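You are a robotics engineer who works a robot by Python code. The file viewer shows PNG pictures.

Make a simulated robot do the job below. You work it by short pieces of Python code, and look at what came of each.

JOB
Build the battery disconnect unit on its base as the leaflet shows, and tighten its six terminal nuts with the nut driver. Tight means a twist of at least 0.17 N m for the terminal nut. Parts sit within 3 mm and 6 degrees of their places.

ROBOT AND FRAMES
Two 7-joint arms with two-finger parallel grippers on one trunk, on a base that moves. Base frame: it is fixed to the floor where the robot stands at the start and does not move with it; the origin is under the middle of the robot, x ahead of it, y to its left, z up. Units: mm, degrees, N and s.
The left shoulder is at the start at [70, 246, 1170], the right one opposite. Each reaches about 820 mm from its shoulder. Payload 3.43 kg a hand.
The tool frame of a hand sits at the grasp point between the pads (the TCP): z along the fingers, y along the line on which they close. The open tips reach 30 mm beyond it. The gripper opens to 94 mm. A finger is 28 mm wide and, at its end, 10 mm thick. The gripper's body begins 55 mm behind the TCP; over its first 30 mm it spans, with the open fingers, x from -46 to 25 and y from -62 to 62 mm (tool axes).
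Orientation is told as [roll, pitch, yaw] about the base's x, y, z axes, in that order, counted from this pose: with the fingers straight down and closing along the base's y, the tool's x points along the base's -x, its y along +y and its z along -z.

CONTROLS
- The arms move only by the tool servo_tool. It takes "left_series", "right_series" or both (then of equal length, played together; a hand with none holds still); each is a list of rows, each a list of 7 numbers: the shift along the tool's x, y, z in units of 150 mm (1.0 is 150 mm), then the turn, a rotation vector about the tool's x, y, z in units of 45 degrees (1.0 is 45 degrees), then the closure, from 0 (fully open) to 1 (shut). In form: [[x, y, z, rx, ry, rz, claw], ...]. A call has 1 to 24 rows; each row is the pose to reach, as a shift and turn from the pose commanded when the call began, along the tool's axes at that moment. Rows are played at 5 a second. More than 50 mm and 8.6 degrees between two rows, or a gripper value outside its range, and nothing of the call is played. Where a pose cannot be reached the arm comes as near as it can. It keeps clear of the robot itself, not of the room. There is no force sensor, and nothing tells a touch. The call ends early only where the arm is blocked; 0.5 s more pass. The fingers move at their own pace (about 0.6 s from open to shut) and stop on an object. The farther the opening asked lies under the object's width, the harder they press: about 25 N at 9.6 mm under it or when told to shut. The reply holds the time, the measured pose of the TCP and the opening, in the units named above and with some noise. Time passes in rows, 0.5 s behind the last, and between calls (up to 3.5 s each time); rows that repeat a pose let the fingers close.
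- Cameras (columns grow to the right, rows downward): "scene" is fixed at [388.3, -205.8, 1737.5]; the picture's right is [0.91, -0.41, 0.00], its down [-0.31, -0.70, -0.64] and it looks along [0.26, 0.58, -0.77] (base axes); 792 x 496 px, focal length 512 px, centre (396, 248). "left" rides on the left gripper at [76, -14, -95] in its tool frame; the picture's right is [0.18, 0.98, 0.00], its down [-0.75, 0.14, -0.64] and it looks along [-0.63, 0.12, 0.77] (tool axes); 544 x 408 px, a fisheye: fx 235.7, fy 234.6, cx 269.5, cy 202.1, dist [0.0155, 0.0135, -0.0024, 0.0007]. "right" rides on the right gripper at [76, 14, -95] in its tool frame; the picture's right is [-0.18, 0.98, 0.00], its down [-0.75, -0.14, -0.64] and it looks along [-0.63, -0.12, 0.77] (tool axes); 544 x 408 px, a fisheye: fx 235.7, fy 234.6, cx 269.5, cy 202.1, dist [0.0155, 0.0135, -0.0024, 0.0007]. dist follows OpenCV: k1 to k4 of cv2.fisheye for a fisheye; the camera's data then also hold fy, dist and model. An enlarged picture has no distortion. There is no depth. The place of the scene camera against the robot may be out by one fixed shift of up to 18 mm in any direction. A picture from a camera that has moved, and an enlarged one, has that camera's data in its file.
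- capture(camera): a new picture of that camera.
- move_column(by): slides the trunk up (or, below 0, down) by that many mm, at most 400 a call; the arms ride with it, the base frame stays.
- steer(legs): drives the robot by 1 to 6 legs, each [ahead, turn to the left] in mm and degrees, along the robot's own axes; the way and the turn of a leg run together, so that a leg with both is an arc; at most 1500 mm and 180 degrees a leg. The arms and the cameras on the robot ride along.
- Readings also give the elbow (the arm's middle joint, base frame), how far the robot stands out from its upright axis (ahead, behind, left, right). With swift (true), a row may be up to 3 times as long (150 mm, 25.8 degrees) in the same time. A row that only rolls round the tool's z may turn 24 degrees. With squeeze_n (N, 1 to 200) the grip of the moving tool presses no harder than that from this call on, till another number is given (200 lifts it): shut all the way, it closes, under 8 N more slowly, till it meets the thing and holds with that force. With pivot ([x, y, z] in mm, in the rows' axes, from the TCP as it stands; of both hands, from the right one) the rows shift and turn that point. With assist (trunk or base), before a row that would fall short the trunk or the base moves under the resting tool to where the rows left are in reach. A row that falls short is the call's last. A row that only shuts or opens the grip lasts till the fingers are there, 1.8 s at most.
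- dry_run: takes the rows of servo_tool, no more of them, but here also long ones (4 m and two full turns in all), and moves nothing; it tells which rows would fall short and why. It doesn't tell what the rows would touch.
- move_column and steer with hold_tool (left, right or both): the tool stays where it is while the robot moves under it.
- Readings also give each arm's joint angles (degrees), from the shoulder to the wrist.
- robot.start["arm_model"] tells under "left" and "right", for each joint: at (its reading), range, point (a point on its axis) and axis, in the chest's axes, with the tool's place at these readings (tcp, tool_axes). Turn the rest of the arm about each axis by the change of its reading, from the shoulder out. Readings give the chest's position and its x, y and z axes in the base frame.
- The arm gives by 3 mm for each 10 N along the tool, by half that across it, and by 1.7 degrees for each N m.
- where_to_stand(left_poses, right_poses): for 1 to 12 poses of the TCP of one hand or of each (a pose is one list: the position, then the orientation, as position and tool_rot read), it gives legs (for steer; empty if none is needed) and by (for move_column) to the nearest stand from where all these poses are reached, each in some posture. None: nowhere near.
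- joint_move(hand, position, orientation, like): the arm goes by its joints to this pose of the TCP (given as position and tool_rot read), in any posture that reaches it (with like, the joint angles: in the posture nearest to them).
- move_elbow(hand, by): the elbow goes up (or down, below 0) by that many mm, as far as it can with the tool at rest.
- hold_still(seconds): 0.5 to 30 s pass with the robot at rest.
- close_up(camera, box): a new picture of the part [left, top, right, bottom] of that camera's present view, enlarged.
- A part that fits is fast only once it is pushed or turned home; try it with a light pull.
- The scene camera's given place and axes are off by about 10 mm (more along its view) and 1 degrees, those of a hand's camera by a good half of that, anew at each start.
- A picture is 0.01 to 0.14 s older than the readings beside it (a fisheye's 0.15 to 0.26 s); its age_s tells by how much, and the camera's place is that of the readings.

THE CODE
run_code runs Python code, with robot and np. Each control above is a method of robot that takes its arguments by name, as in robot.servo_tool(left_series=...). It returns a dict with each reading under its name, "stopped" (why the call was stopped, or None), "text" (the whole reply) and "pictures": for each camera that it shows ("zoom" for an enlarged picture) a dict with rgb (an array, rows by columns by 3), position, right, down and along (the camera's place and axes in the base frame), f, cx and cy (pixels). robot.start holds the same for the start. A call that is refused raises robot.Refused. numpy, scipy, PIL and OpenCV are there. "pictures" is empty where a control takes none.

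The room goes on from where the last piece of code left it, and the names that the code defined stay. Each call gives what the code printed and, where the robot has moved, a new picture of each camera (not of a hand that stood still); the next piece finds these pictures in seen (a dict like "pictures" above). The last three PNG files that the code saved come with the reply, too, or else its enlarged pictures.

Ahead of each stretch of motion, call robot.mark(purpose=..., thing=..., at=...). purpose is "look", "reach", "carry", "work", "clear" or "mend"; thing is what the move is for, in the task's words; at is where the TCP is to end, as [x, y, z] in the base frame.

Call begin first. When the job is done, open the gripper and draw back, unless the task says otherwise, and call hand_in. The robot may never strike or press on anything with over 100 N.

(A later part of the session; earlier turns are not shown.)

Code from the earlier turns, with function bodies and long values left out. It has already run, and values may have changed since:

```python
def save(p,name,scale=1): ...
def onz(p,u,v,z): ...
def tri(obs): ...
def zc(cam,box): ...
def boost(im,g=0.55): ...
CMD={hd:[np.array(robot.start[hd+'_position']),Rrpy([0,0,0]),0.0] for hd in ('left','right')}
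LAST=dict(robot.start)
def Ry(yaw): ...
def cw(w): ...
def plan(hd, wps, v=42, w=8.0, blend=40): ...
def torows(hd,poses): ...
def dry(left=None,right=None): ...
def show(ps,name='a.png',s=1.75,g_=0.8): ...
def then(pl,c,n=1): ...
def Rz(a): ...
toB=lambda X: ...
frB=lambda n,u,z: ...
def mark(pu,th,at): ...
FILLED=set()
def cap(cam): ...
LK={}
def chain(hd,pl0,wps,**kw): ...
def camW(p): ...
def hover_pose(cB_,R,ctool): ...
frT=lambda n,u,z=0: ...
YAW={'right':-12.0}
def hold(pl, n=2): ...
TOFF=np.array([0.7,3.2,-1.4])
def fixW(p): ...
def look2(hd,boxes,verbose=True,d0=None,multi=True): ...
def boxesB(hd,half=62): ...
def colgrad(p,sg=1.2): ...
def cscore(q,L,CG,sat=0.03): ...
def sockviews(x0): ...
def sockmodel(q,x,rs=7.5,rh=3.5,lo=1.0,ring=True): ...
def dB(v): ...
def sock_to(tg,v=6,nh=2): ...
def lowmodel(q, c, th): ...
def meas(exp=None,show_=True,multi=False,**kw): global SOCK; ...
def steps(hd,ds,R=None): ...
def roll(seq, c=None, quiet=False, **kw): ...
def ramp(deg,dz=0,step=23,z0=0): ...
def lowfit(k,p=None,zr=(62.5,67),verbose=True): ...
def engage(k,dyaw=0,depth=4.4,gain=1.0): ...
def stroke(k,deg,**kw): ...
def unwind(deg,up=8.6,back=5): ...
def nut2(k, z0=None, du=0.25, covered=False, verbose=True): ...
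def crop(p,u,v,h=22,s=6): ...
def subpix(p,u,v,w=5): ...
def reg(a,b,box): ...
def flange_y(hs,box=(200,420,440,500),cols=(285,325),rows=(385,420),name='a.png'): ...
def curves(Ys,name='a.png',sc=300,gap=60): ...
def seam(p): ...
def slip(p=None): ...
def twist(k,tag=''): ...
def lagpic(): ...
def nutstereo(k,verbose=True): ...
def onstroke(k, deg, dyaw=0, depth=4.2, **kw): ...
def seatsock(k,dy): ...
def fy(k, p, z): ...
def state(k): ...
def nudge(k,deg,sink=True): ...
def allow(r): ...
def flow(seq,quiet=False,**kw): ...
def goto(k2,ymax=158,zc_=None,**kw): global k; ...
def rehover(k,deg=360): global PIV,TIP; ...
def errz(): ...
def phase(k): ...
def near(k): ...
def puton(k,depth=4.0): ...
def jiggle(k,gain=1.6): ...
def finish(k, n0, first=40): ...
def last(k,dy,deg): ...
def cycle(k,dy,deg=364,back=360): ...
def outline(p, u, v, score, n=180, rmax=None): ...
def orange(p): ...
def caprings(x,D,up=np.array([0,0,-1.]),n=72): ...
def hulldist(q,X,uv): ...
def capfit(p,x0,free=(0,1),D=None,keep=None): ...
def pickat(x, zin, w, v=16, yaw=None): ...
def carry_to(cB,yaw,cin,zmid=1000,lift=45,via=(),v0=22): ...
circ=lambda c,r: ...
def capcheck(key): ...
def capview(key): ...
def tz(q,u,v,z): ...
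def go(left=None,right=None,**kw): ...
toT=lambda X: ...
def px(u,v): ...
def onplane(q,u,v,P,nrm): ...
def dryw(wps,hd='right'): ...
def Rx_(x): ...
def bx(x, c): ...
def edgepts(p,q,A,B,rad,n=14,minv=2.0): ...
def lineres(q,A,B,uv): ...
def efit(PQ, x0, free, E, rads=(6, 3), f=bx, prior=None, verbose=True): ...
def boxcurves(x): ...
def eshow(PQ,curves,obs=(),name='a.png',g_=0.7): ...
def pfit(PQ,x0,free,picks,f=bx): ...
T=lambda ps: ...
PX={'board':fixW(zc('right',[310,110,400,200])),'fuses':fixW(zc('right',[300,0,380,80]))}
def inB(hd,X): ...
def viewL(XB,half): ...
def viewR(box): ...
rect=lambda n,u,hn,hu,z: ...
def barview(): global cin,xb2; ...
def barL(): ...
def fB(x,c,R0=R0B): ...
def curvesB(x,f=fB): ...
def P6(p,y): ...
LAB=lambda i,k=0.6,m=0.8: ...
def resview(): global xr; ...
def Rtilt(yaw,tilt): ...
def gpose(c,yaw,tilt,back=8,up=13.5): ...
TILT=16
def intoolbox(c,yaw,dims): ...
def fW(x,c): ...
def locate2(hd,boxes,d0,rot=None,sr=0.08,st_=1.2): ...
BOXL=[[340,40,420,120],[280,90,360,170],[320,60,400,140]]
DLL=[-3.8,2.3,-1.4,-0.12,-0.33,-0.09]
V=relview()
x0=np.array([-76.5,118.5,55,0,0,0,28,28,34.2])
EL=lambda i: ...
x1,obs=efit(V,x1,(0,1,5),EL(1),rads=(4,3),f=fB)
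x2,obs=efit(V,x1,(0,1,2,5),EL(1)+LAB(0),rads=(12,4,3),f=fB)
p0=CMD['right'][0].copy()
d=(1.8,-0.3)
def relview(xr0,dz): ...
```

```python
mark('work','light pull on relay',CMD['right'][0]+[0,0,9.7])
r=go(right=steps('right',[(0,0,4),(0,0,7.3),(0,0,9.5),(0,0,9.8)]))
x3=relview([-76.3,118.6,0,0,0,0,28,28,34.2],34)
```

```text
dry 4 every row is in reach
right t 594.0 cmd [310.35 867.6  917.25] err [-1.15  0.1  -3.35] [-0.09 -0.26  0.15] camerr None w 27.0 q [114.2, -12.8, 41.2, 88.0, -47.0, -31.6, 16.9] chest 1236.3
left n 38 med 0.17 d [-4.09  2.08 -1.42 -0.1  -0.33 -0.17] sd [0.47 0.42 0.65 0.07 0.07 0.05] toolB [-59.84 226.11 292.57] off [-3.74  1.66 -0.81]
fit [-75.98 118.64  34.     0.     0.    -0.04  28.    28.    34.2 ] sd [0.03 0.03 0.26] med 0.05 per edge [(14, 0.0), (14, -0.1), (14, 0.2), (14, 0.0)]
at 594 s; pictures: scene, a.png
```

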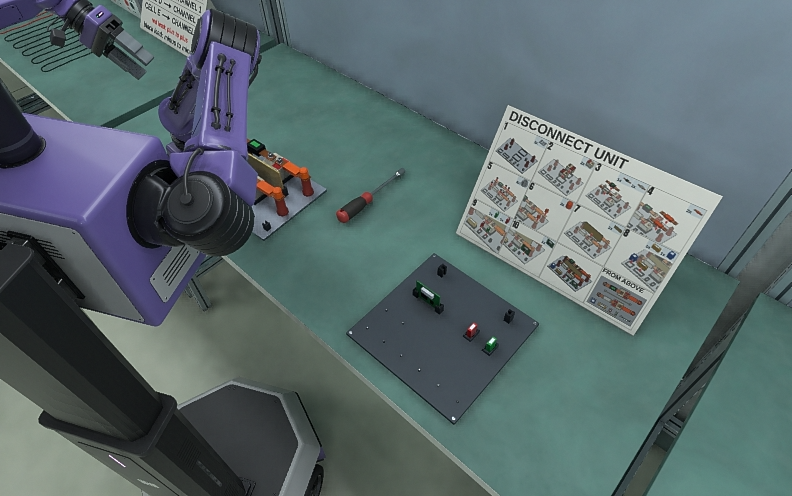

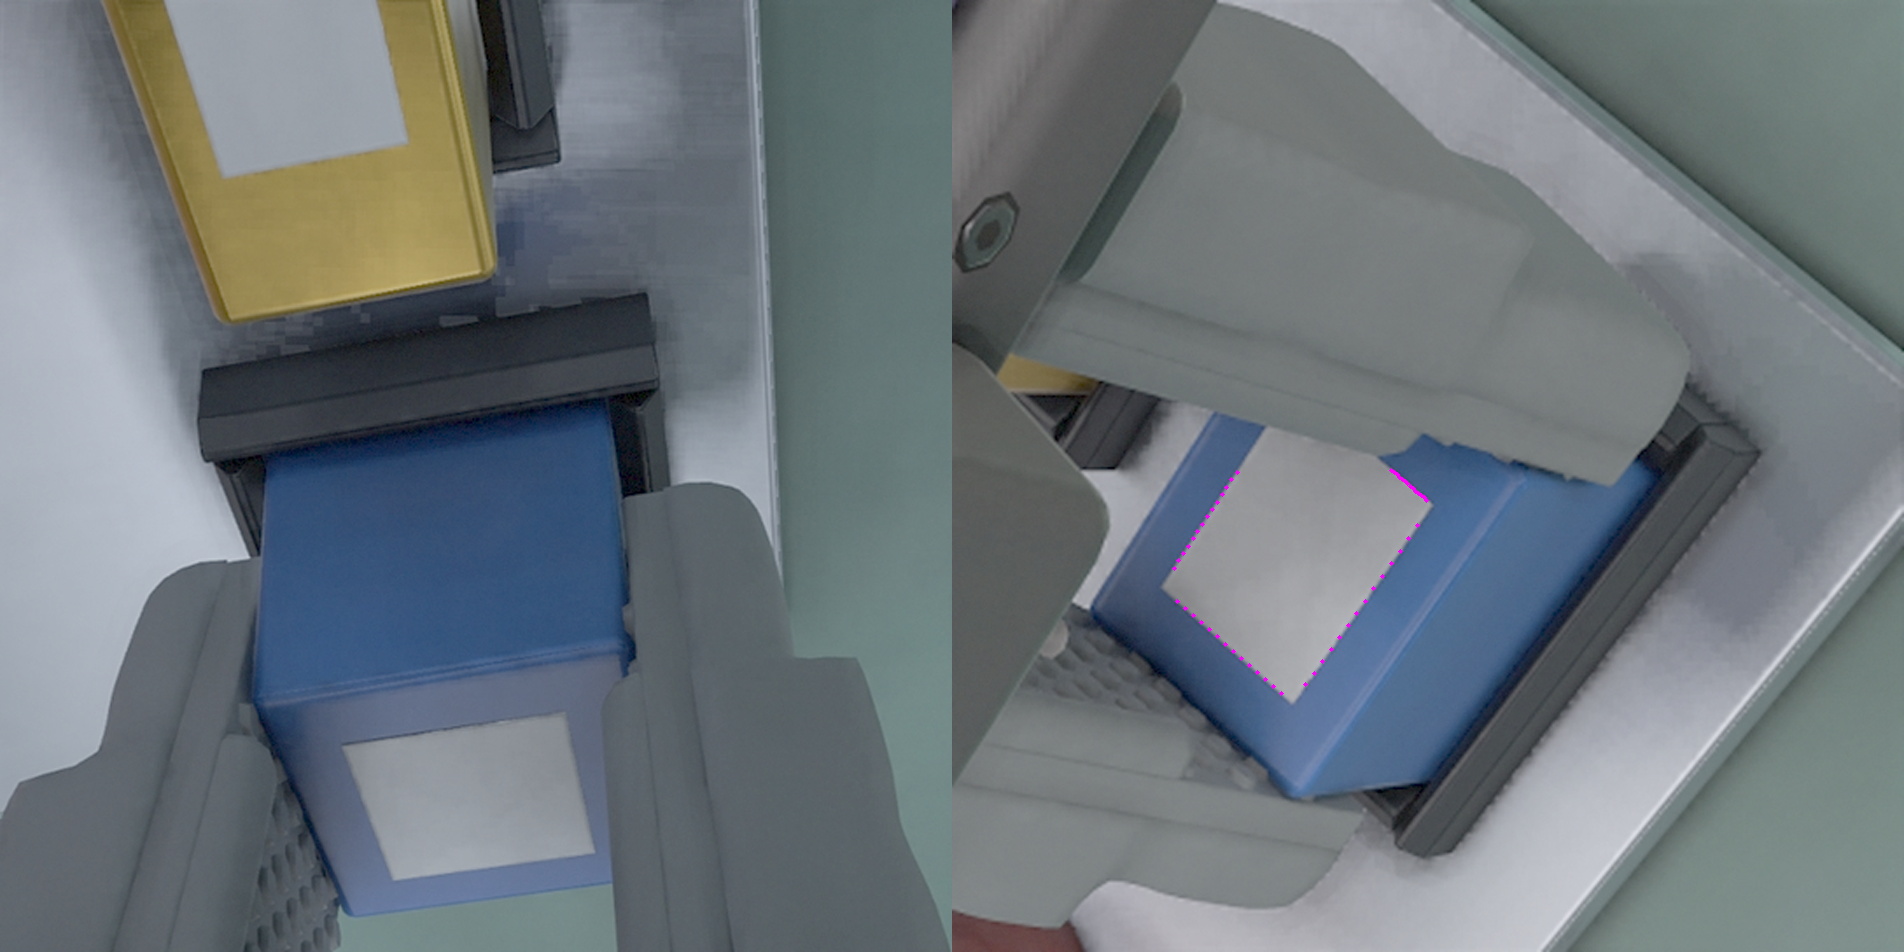

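```python
FILLED.add('rel')
# red fuse and board from the pictures taken over the barrier
qa,qb=PX['fuses'],PX['fuses2']
cs=[tri([(qa,*px(a[0]-952,a[1])),(qb,*px(b[0]-952,b[1]))])[0] for a,b in (((1361,636),(1350,736)),((1476,612),(1492,707)),((1471,673),(1480,780)),((1359,696),(1343,807)))]
print(np.round(cs,1));print('on z',[onz(qb,*px(b[0]-952,b[1]),895.3).round(1) for b in ((1350,736),(1492,707),(1480,780),(1343,807))])
cRF=frT(24.7,-50.2,28.2)+TOFF*[1,1,0];cGF=frT(25.1,-95.1,28.2)+TOFF*[1,1,0];print(cRF,cGF)
p=CMD['right'][0]+[0,0,-3.2];R0_=CMD['right'][1]
pre=[(p,R0_,cw(38)),(p,R0_,cw(38))]
h=np.array([*cRF[:2],949.])
wps=[(p+[0,0,32],R0_,cw(38),24),(p+dB([3,-30,85]),Rtilt(110,-TILT*.85),cw(36),38),((470,735,1003),Rtilt(85,-TILT*.4),cw(30),45),((610,570,1003),Ry(58),cw(28),45),((690,390,985),Ry(36),cw(28),45),(h+[-2,16,10],Ry(24),cw(28),40),(h,Ry(23.4),cw(28),14)]
pl=hold(chain('right',pre,wps,blend=40,w=8.4),2)
print(len(pl),[toB(a[0]).round() for a in pl[:12]]);d=dry(right=pl)
e=frB(-76.3,-1.9,46)
print(dryw([(a[0],a[1]) for a in pl[3::3]]+[(h,23.4),(h-[0,0,36],23.4),(h+[0,0,10],23.4),((690,390,990),24),((610,580,1005),25),((480,720,1010),26),(e+[0,0,80],26.6),(e+[0,0,20],26.6),(e-[0,0,7],26.6)]))
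```

```text
[[714.2 204.6 899.8]
 [702.9 199.9 898.3]
 [700.8 204.7 898.4]
 [712.1 209.3 899.9]]
on z [array([712.5, 204.8, 895.3]), array([701.5, 200. , 895.3]), array([699.4, 204.9, 895.3]), array([710.3, 209.7, 895.3])]
[705.01 207.14 896.27] [722.78 165.91 896.27]
28 [array([-73., 113.,  47.]), array([-73., 113.,  47.]), array([-73., 113.,  55.]), array([-73., 112.,  75.]), array([-71.,  97., 106.]), array([-63.,  71., 131.]), array([-44.,  32., 134.]), array([-25.,  -6., 135.]), array([ -6., -45., 136.]), array([ 11., -85., 136.]), array([  23., -126.,  136.]), array([  33., -168.,  136.])]
dry 28 every row is in reach
every row is in reach
at 594 s; pictures: scene
```

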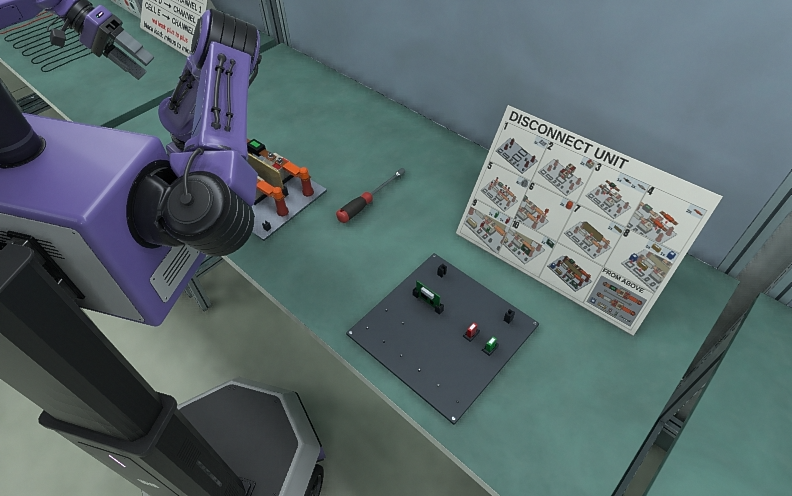

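```python
h=np.array([705.6,205.8,949.])
wps=[(p+[0,0,32],R0_,cw(38),34),(p+dB([3,-30,82]),Rtilt(110,-TILT*.85),cw(36),49),((470,735,1000),Rtilt(85,-TILT*.4),cw(30),49.5),((600,570,1000),Ry(58),cw(28),49.5),((680,390,982),Ry(36),cw(28),49.5),(h+[-2,14,8],Ry(24),cw(28),49),(h,Ry(23.4),cw(28),22)]
pl=hold(chain('right',pre,wps,blend=40,w=8.4),1);print(len(pl),max(np.linalg.norm(a[0]-b[0]) for a,b in zip(pl,pl[1:])),[toB(a[0]).round() for a in pl[:8]],[a[0].round() for a in pl[-6:]])
if len(pl)<=24:
    mark('reach','red fuse',h)
    r=go(right=pl);YAW['right']=23.4
    pb=[zc('right',[205,60,325,180])];PW=[(pb[0],camW(pb[0]))]
    xf=np.array([*h[:2],896,0,0,23.4,20,8,28]);eshow(PW,curvesB(xf,fW))
```

```text
23 48.57743183911062 [array([-73., 113.,  47.]), array([-73., 113.,  47.]), array([-73., 113.,  58.]), array([-72., 105.,  92.]), array([-65.,  75., 127.]), array([-44.,  32., 131.]), array([-22., -12., 132.]), array([ -1., -55., 133.])] [array([687., 337., 974.]), array([694., 290., 967.]), array([700., 243., 960.]), array([705., 212., 952.]), array([706., 206., 949.]), array([706., 206., 949.])]
dry 23 every row is in reach
right t 599.0 cmd [705.6 205.8 949. ] err [-1.8  0.7 -0.2] [-0.37 -0.16 -0.1 ] camerr None w 27.9 q [165.4, 41.5, -65.5, 110.5, 2.7, -30.0, -33.1] chest 1237.7
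at 599 s; pictures: scene, right, a.png
```

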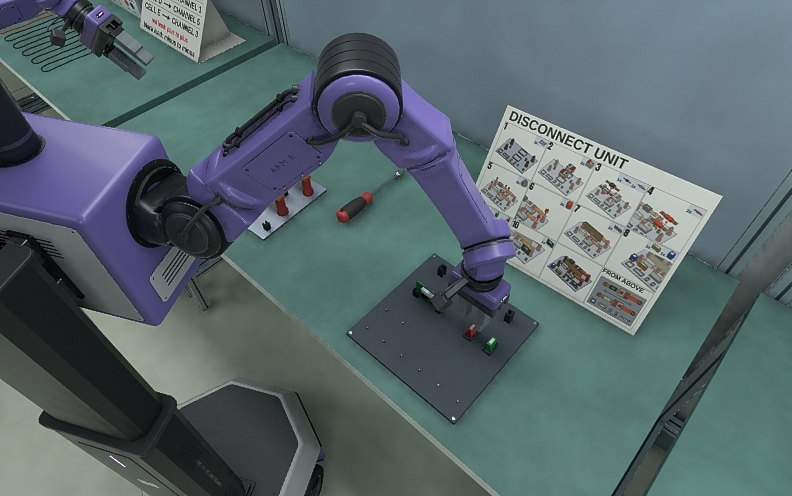

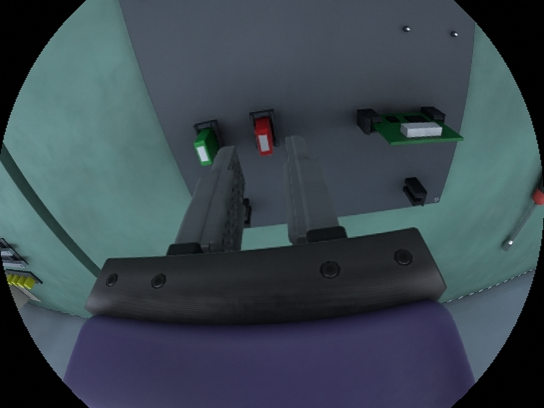

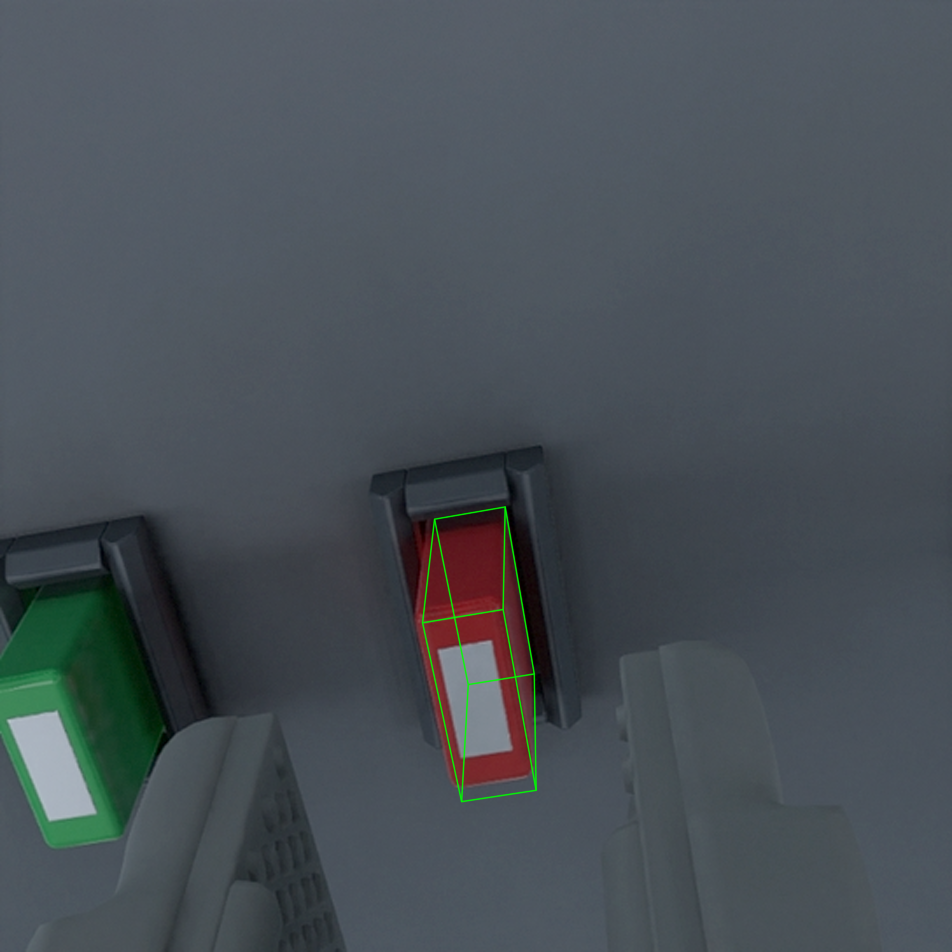

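```python
xf=pfit(PW,[*h[:2],896,0,0,23.4,20,9,28],(0,1,2,5,7),[(0,(.6,-.6,0),438,649),(0,(.6,.6,0),492,641),(0,(-.6,-.6,0),461,757),(0,(-.6,.6,0),512,750)],f=fW)
xf[7]=9
xf,obs=efit(PW,xf,(0,1,2,5),LAB(0),rads=(4,3),f=fW)
xf2=xf.copy();xf2[2]=896.2;xf2,obs=efit(PW,xf2,(0,1,5,6,7),LAB(0),rads=(6,3),f=fW)
pg_=zc('right',[175,115,235,175]);PG=[(pg_,camW(pg_))]
xg=xf2.copy();xg[:2]+=Rz(23.4)[:2,1]*-45
xg,obs2=efit(PG,xg,(0,1,5),LAB(0),rads=(12,5,3),f=fW)
PX['board3']=fixW(zc('right',[350,65,470,185]))
eshow(PW+PG,curvesB(xf2,fW)+curvesB(xg,fW),obs);save(boost(PX['board3']['rgb'],0.6),'b.png',1.75)
```

```text
pfit [704.89 205.11 895.82   0.     0.    23.09  20.     8.99  28.  ] [ 0.2  0.1 -0.  -0.1 -0.1  0.2 -0.  -0.2]
fit [704.38 204.95 896.87   0.     0.    23.42  20.     9.    28.  ] sd [0.24 0.05 0.51 0.38] med 0.04 per edge [(14, -0.0), (14, 0.0), (14, -0.0), (14, 0.0)]
fit [704.7  205.01 896.2    0.     0.    23.42  20.1    9.02  28.  ] sd [0.02 0.02 0.37 0.08 0.07] med 0.04 per edge [(14, -0.0), (14, 0.0), (14, 0.0), (14, -0.0)]
fit [722.52 163.83 896.2    0.     0.    23.32  20.1    9.02  28.  ] sd [0.02 0.02 0.27] med 0.35 per edge [(14, -0.3), (14, 0.3), (14, 0.4), (14, -0.4)]
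at 599 s; pictures: a.png, b.png
```

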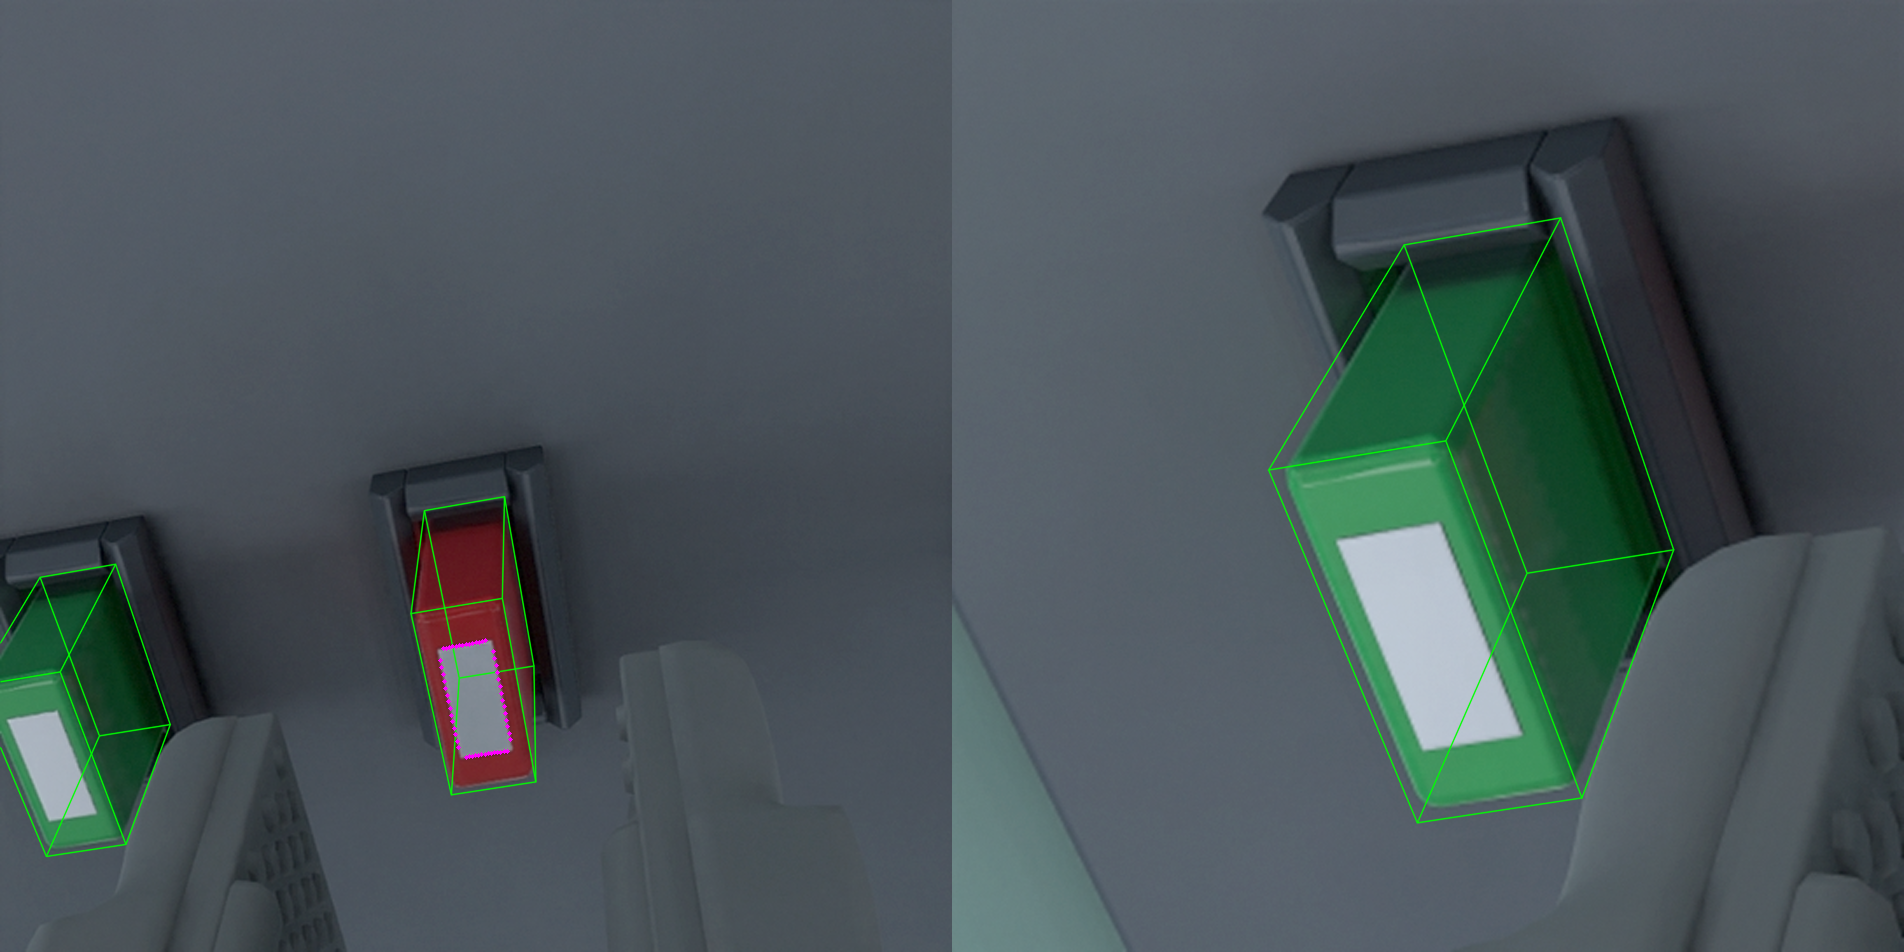

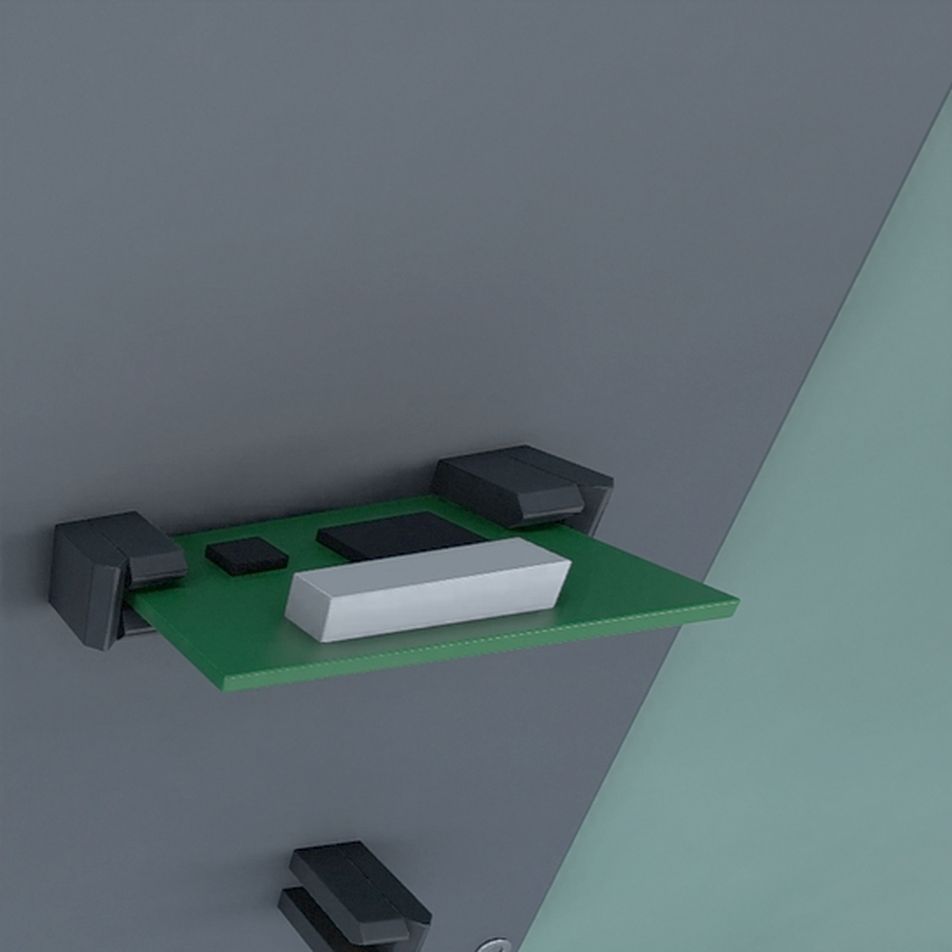

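```python
g=xf2[:3]+[0,0,17]
pl=hold(plan('right',[(g,Ry(23.4),cw(20),16)],w=8.4),1);mark('reach','red fuse',g)
r=go(right=then(pl,1.0,1))
pb=[zc('right',[225,115,305,195])];PQ=T(pb)
xs=np.array([0,0,17,0,0,0,20,9,28.2]);eshow(PQ,boxcurves(xs))
```

```text
dry 6 every row is in reach
right t 600.8 cmd [704.7  205.01 913.2 ] err [-0.7   0.59  1.2 ] [-0.37 -0.16 -0.1 ] camerr None w 8.1 q [158.4, 45.7, -62.3, 108.1, 8.8, -25.7, -40.0] chest 1237.6
at 601 s; pictures: scene, right, a.png
```

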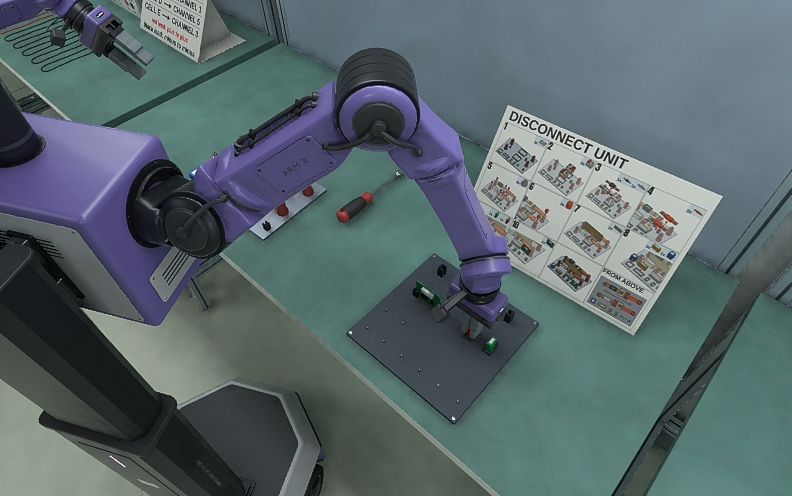

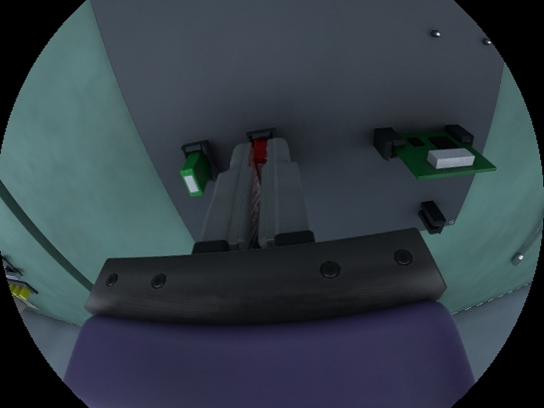

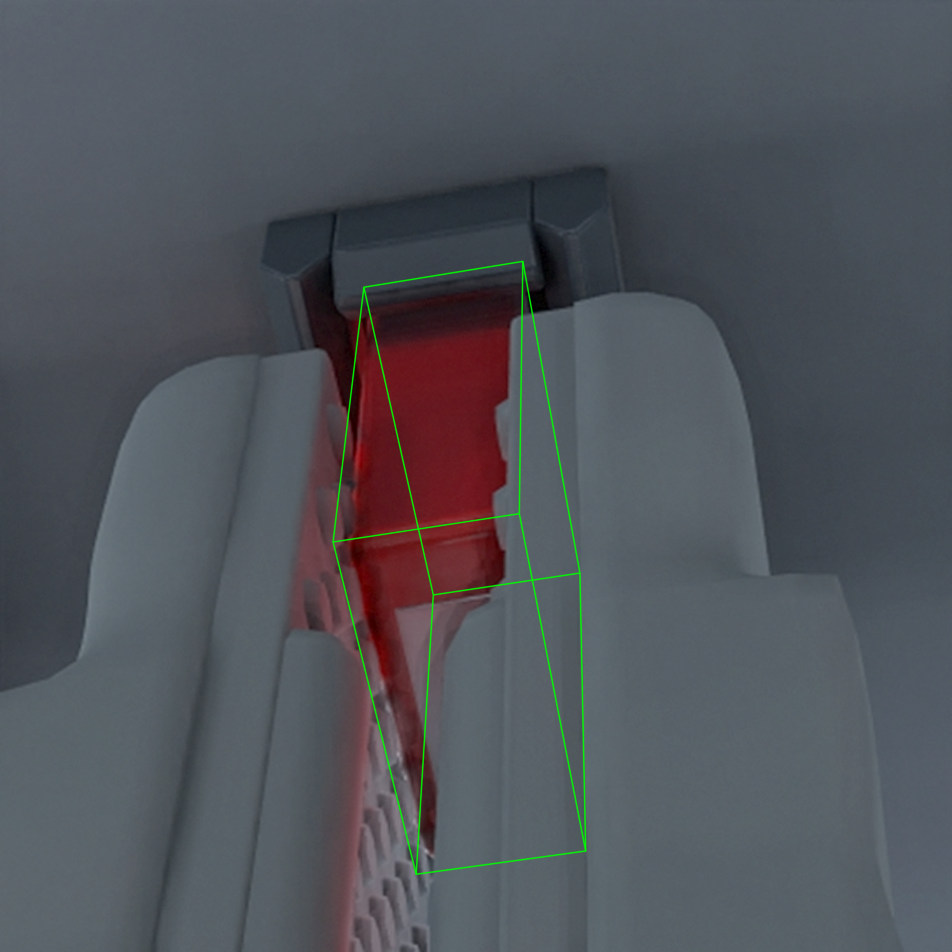

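```python
PX['board4']=fixW(zc('right',[365,75,505,215]))
ES=[(0,(.6,-.5,0),(.6,.4,0)),(0,(.55,-.6,0),(0.0,-.6,0))]
for z in (17,18.2):
    xs=pfit(PQ,[0,0,z,0,0,0,20,9,28.2],(0,1),[(0,(.6,-.6,0),395,608)])
    xs,obs=efit(PQ,xs,(0,1),ES,rads=(4,3))
eshow(PQ,boxcurves(xs),obs,g_=0.5)
xs[:3]=(xs[:3]+[0.3,0,-0.4]);cin=bx(xs,(0,0,1))[0];print(cin)
off=np.array([-2.6,0.5,-0.6])
ph=hover_pose([-76.29,-1.9,20],Ry(26.6),cin);p=CMD['right'][0]
wps=[(p+[0,0,40],None,None,26),((690,340,985),Ry(24),None,49),((625,560,1003),Ry(25),None,49.5),((480,715,1008),Ry(26),None,49.5),(ph+dB([14,-12,62]),Ry(26.6),None,45),(ph+[0,0,22],None,None,30),(ph,None,None,16)]
pl=hold(plan('right',wps,blend=40,w=8.4),2)
print(len(pl),[toB(a[0]+a[1]@cin).round() for a in pl[-12:]],[(a[0]+a[1]@cin).round() for a in pl[:8]]);d=dry(right=pl)
```

```text
pfit [-0.07  0.39 17.    0.    0.    0.   20.    9.   28.2 ] [0. 0.]
fit [-0.07  0.33 17.    0.    0.    0.   20.    9.   28.2 ] sd [0.02 0.01] med 0.13 per edge [(14, 0.1), (14, -0.0)]
pfit [-0.77  0.19 18.2   0.    0.    0.   20.    9.   28.2 ] [0. 0.]
fit [-0.77  0.13 18.2   0.    0.    0.   20.    9.   28.2 ] sd [0.02 0.01] med 0.13 per edge [(14, 0.1), (14, -0.0)]
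[-0.47  0.13 46.  ]
22 [array([  53., -241.,   92.]), array([  39., -194.,   93.]), array([  25., -147.,   94.]), array([   8., -102.,   94.]), array([-18., -65.,  90.]), array([-46., -31.,  85.]), array([-65.,  -9.,  66.]), array([-73.,  -3.,  40.]), array([-74.,  -2.,  26.]), array([-74.,  -2.,  21.]), array([-74.,  -2.,  21.]), array([-74.,  -2.,  21.])] [array([705., 205., 876.]), array([705., 207., 899.]), array([701., 245., 917.]), array([696., 292., 928.]), array([689., 339., 937.]), array([677., 386., 943.]), array([663., 433., 947.]), array([649., 480., 950.])]
dry 22 right hand would fall short: row 16 (row 16: the arm would meet the robot's body; short by 34.0 mm and 0.0 degrees; another posture of the arm reaches the last pose; with assist the robot looks for a place from which the rows are in reach)
at 601 s; pictures: scene, a.png
```

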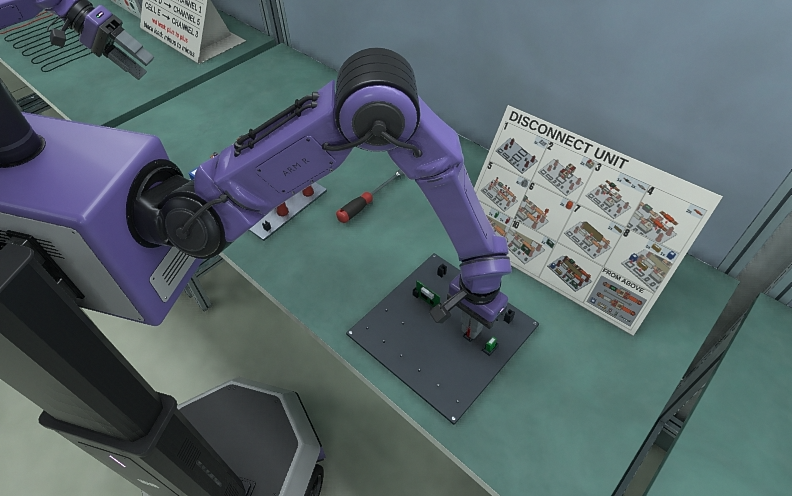

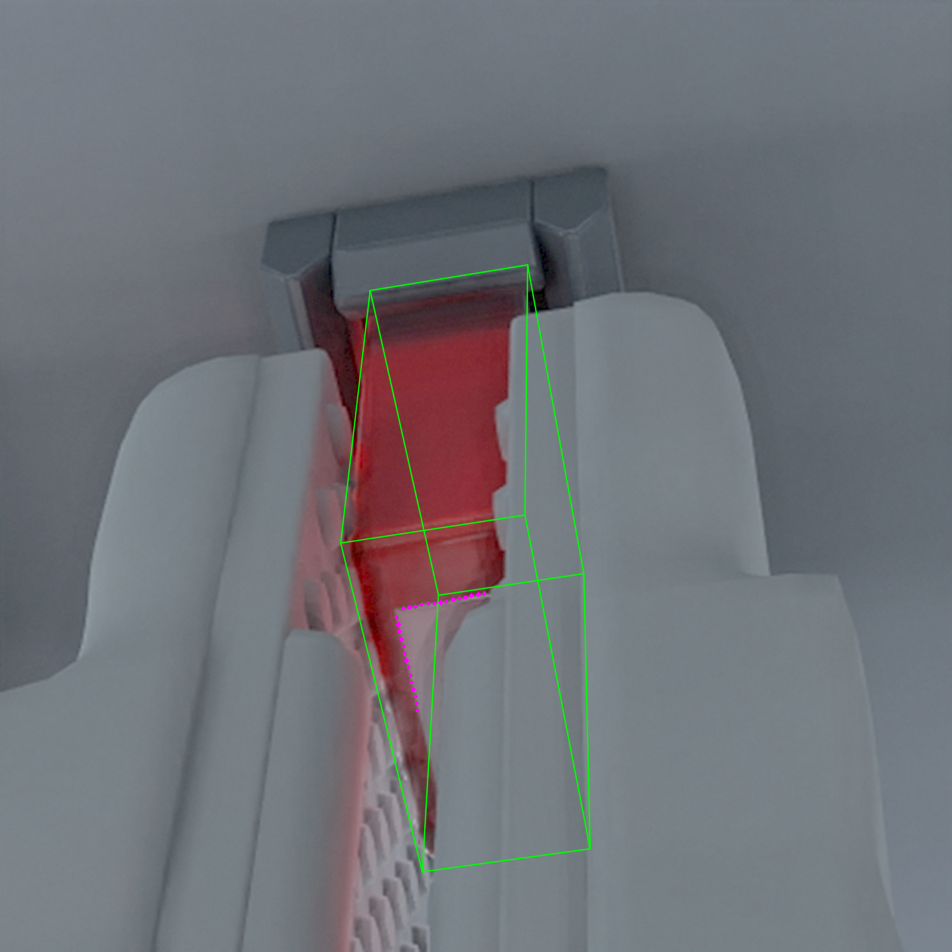

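```python
def ok(pl):
    idx=np.unique(np.round(np.linspace(0,len(pl)-1,min(len(pl),24))).astype(int))
    return robot.dry_run(right_series=torows('right',[pl[i] for i in idx]))['text'][:110]
def carryplan(ph,Re,v1,v2,v3,ys=(24,25,26),lift=40,app=(14,-12,62)):
    p=CMD['right'][0]
    wps=[(p+[0,0,lift],None,None,26),(v1,Ry(ys[0]),None,49),(v2,Ry(ys[1]),None,49.5),(v3,Ry(ys[2]),None,49.5),(ph+dB(app),Re,None,45),(ph+[0,0,22],None,None,30),(ph,None,None,16)]
    return hold(plan('right',wps,blend=40,w=8.4),2)
C={}
for nm,a in dict(a=((690,340,985),(640,580,1003),(500,750,1008)),b=((700,340,985),(670,600,1003),(520,780,1008)),c=((690,340,975),(625,560,985),(480,715,1002)),d=((690,340,985),(600,540,1003),(450,690,1008)),e=((690,340,985),(625,560,1020),(480,715,1030))).items():
    for ys in ((24,25,26),(35,50,45),(15,5,10)):
        pl=carryplan(ph,Ry(26.6),*a,ys=ys);C[nm,ys]=pl;print(nm,ys,len(pl),ok(pl))
```

```text
a (24, 25, 26) 23 right hand would fall short: row 18 (row 18: the arm would meet the robot's body; short by 33.0 mm and 0.0 deg
a (35, 50, 45) 23 right hand would fall short: row 17 (row 17: the arm would meet the robot's body; short by 45.0 mm and 7.0 deg
a (15, 5, 10) 23 every row is in reach
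b (24, 25, 26) 24 every row is in reach
b (35, 50, 45) 24 right hand would fall short: row 19 (row 19: the arm would meet the robot's body; short by 33.0 mm and 2.0 deg
b (15, 5, 10) 24 every row is in reach
c (24, 25, 26) 22 right hand would fall short: row 16 (row 16: the arm would meet the robot's body; short by 33.0 mm and 0.0 deg
c (35, 50, 45) 22 right hand would fall short: row 15 (row 15: the arm would meet the robot's body; short by 10.0 mm and 2.0 deg
c (15, 5, 10) 22 right hand would fall short: row 17 (row 17: the arm would meet the robot's body; short by 33.0 mm and 3.0 deg
d (24, 25, 26) 22 right hand would fall short: row 16 (row 16: the arm would meet the robot's body; short by 42.0 mm and 0.0 deg
d (35, 50, 45) 22 right hand would fall short: row 16 (row 16: the arm would meet the robot's body; short by 41.0 mm and 8.0 deg
d (15, 5, 10) 22 right hand would fall short: row 17 (row 17: the arm would meet the robot's body; short by 32.0 mm and 3.0 deg
e (24, 25, 26) 22 right hand would fall short: row 16 (row 16: the arm would meet the robot's body; short by 10.0 mm and 0.0 deg
e (35, 50, 45) 22 right hand would fall short: row 16 (row 16: the arm would meet the robot's body; short by 32.0 mm and 5.0 deg
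e (15, 5, 10) 22 every row is in reach
at 601 s; pictures: scene
```

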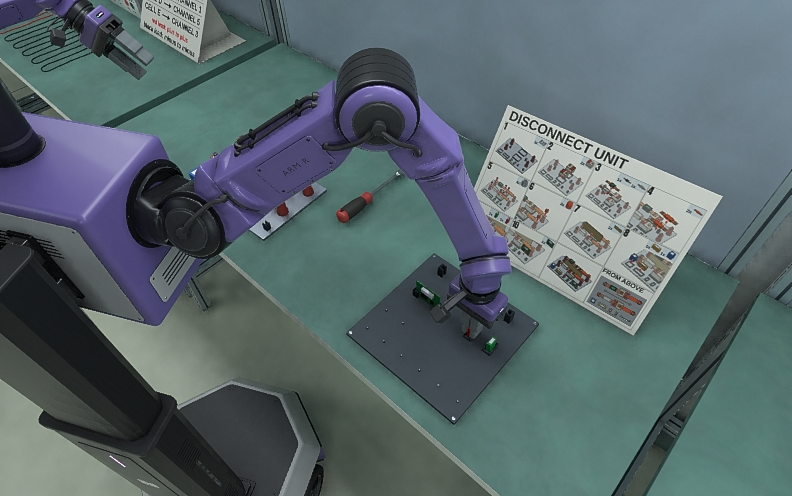

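```python
pl=C['b',(24,25,26)];F=np.array([toB(a[0]+a[1]@cin) for a in pl]);print(F[-12:].round())
zmin=min(f[2] for f in F if -38<f[0]<100 and abs(f[1])<150);print(zmin)
if zmin>82:
    mark('carry','red fuse to its frame',ph)
    r=go(right=pl);YAW['right']=26.6
    show([cap('right'),cap('left')],'a.png')
```

```text
[[ 102. -169.   93.]
 [  91. -122.   94.]
 [  76.  -76.   95.]
 [  42.  -48.   92.]
 [   0.  -34.   88.]
 [ -41.  -20.   84.]
 [ -66.   -9.   65.]
 [ -73.   -3.   40.]
 [ -74.   -2.   26.]
 [ -74.   -2.   21.]
 [ -74.   -2.   21.]
 [ -74.   -2.   21.]]
88.23391594173631
dry 24 every row is in reach
right t 605.8 cmd [360.53 763.99 933.22] err [-1.53 -0.39 -0.42] [-0.   -0.45 -0.2 ] camerr None w 8.1 q [130.6, -14.6, 33.1, 104.6, -24.5, -35.6, 94.9] chest 1237.9
at 606 s; pictures: scene, right, a.png
```

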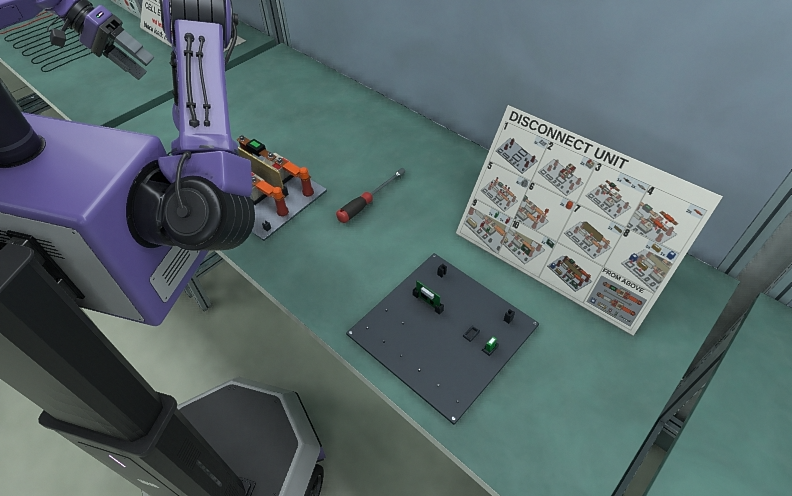

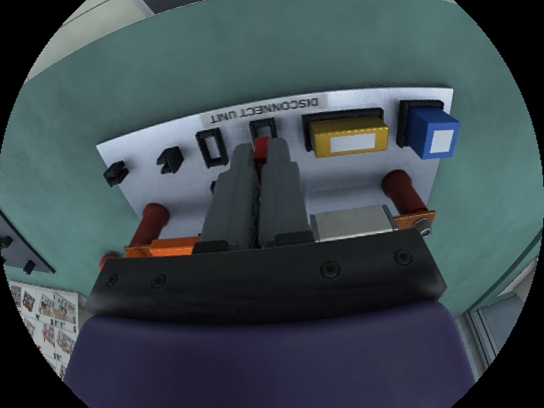

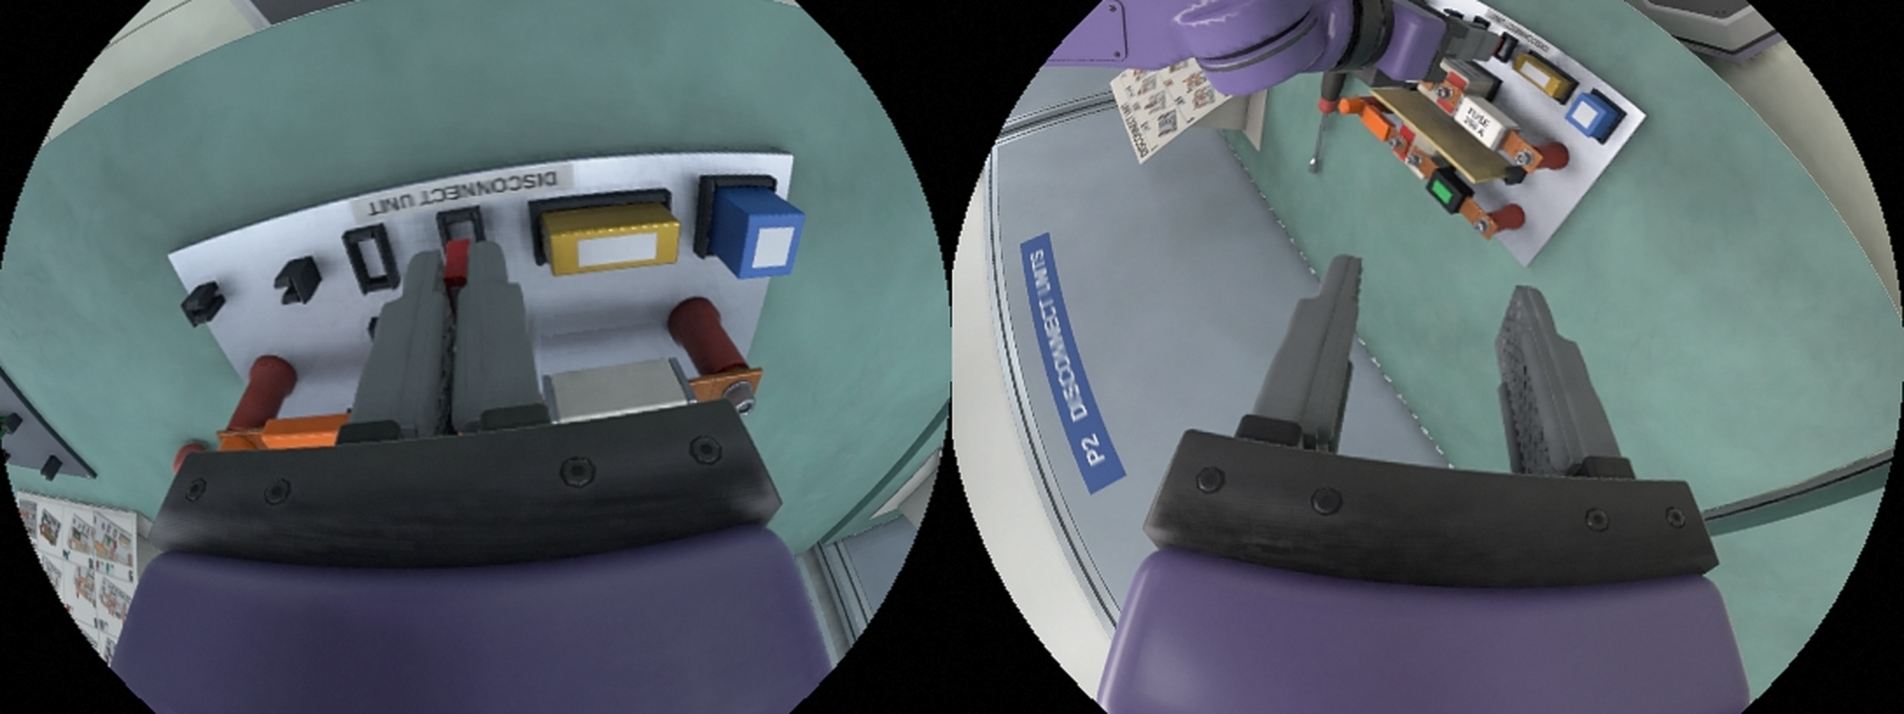

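```python
BOXF=[[85,110,205,230],[180,85,300,205],[280,70,390,180],[370,70,470,170]]
t,Rt=look2('right',BOXF,d0=np.array([-2.3,0.5,-0.5,0,0,0]))
tl,Rl=look2('left',boxesB('left'),d0=np.array([-3.8,2.3,-1.4,0,0,0]))
pb=[zc('right',[225,115,305,195])];PQ=T(pb);xs,obs=efit(PQ,xs,(0,1),ES,rads=(4,3))
def fuseview(u0):
    V=[viewR([230,108,294,172]),viewL((-76,u0,14),11)]
    eshow(V,[inB('right',c) for c in boxcurves(xs)]+[rect(-76.29,u0,10.43+3.89,4.9+3.89,0),rect(-76.29,u0,10.43,4.9,0)],g_=0.5)
    print('foot',inB('right',bx(xs,[(1,0,1),(0,0,1),(-1,0,1)])));return V
V=fuseview(-1.9)
V2=[viewR([305,95,395,185]),viewL((-76,55,26),20)]
LB=lambda k=0.6,m=0.8:LAB(0)+LAB(1)
x,obs=efit(V2,[-76.3,55.35,26.5,0,0,0,50,18,26],(0,1,2,5),LB(),rads=(14,5,3),f=fB);eshow(V2,curvesB(x),obs,name='b.png')
V3=[viewR([400,100,470,170]),viewL((-76,118,34),20)]
x,obs=efit(V3,[-76.3,118.6,34,0,0,0,28,28,34],(0,1,2,5),LB(),rads=(14,5,3),f=fB)
```

```text
locate n 71 inl 71 med 0.23 d [-2.61  1.24 -1.03 -0.22 -0.18 -0.14] sd [0.24 0.17 0.16 0.03 0.09 0.02]
right toolB [-76.53  -1.82  65.85] rpy [-0.22 -0.18 -0.15] off [-2.37  0.71 -0.75] rot off [-0.22 -0.18 -0.14]
locate n 361 inl 361 med 0.2 d [-3.7   1.61 -0.32  0.02 -0.23 -0.08] sd [0.35 0.32 0.39 0.05 0.06 0.01]
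left toolB [-59.54 225.93 293.45] rpy [-45.35  -4.5   19.09] off [-3.44  1.49  0.07] rot off [ 0.02 -0.23 -0.08]
fit [-0.54  0.14 17.8   0.    0.    0.   20.    9.   28.2 ] sd [0.02 0.01] med 0.09 per edge [(14, 0.0), (14, -0.0)]
foot [[-85.85  -1.83  19.82]
 [-75.85  -1.86  19.86]
 [-65.85  -1.88  19.89]]
fit [-76.29  55.52  26.42   0.     0.     0.06  50.    18.    26.  ] sd [0.02 0.02 0.04 0.11] med 0.16 per edge [(14, 0.0), (14, 0.1), (14, -0.2), (14, 0.3), (14, 0.0), (14, -0.2), (14, -0.3), (14, 0.2)]
fit [-76.16 118.79  34.36   0.     0.     0.17  28.    28.    34.  ] sd [0.02 0.02 0.03 0.19] med 0.19 per edge [(14, 0.3), (14, 0.2), (14, -0.1), (14, -0.0), (14, -0.1), (14, -0.3), (14, -0.1), (14, 0.2)]
at 606 s; pictures: a.png, b.png
```

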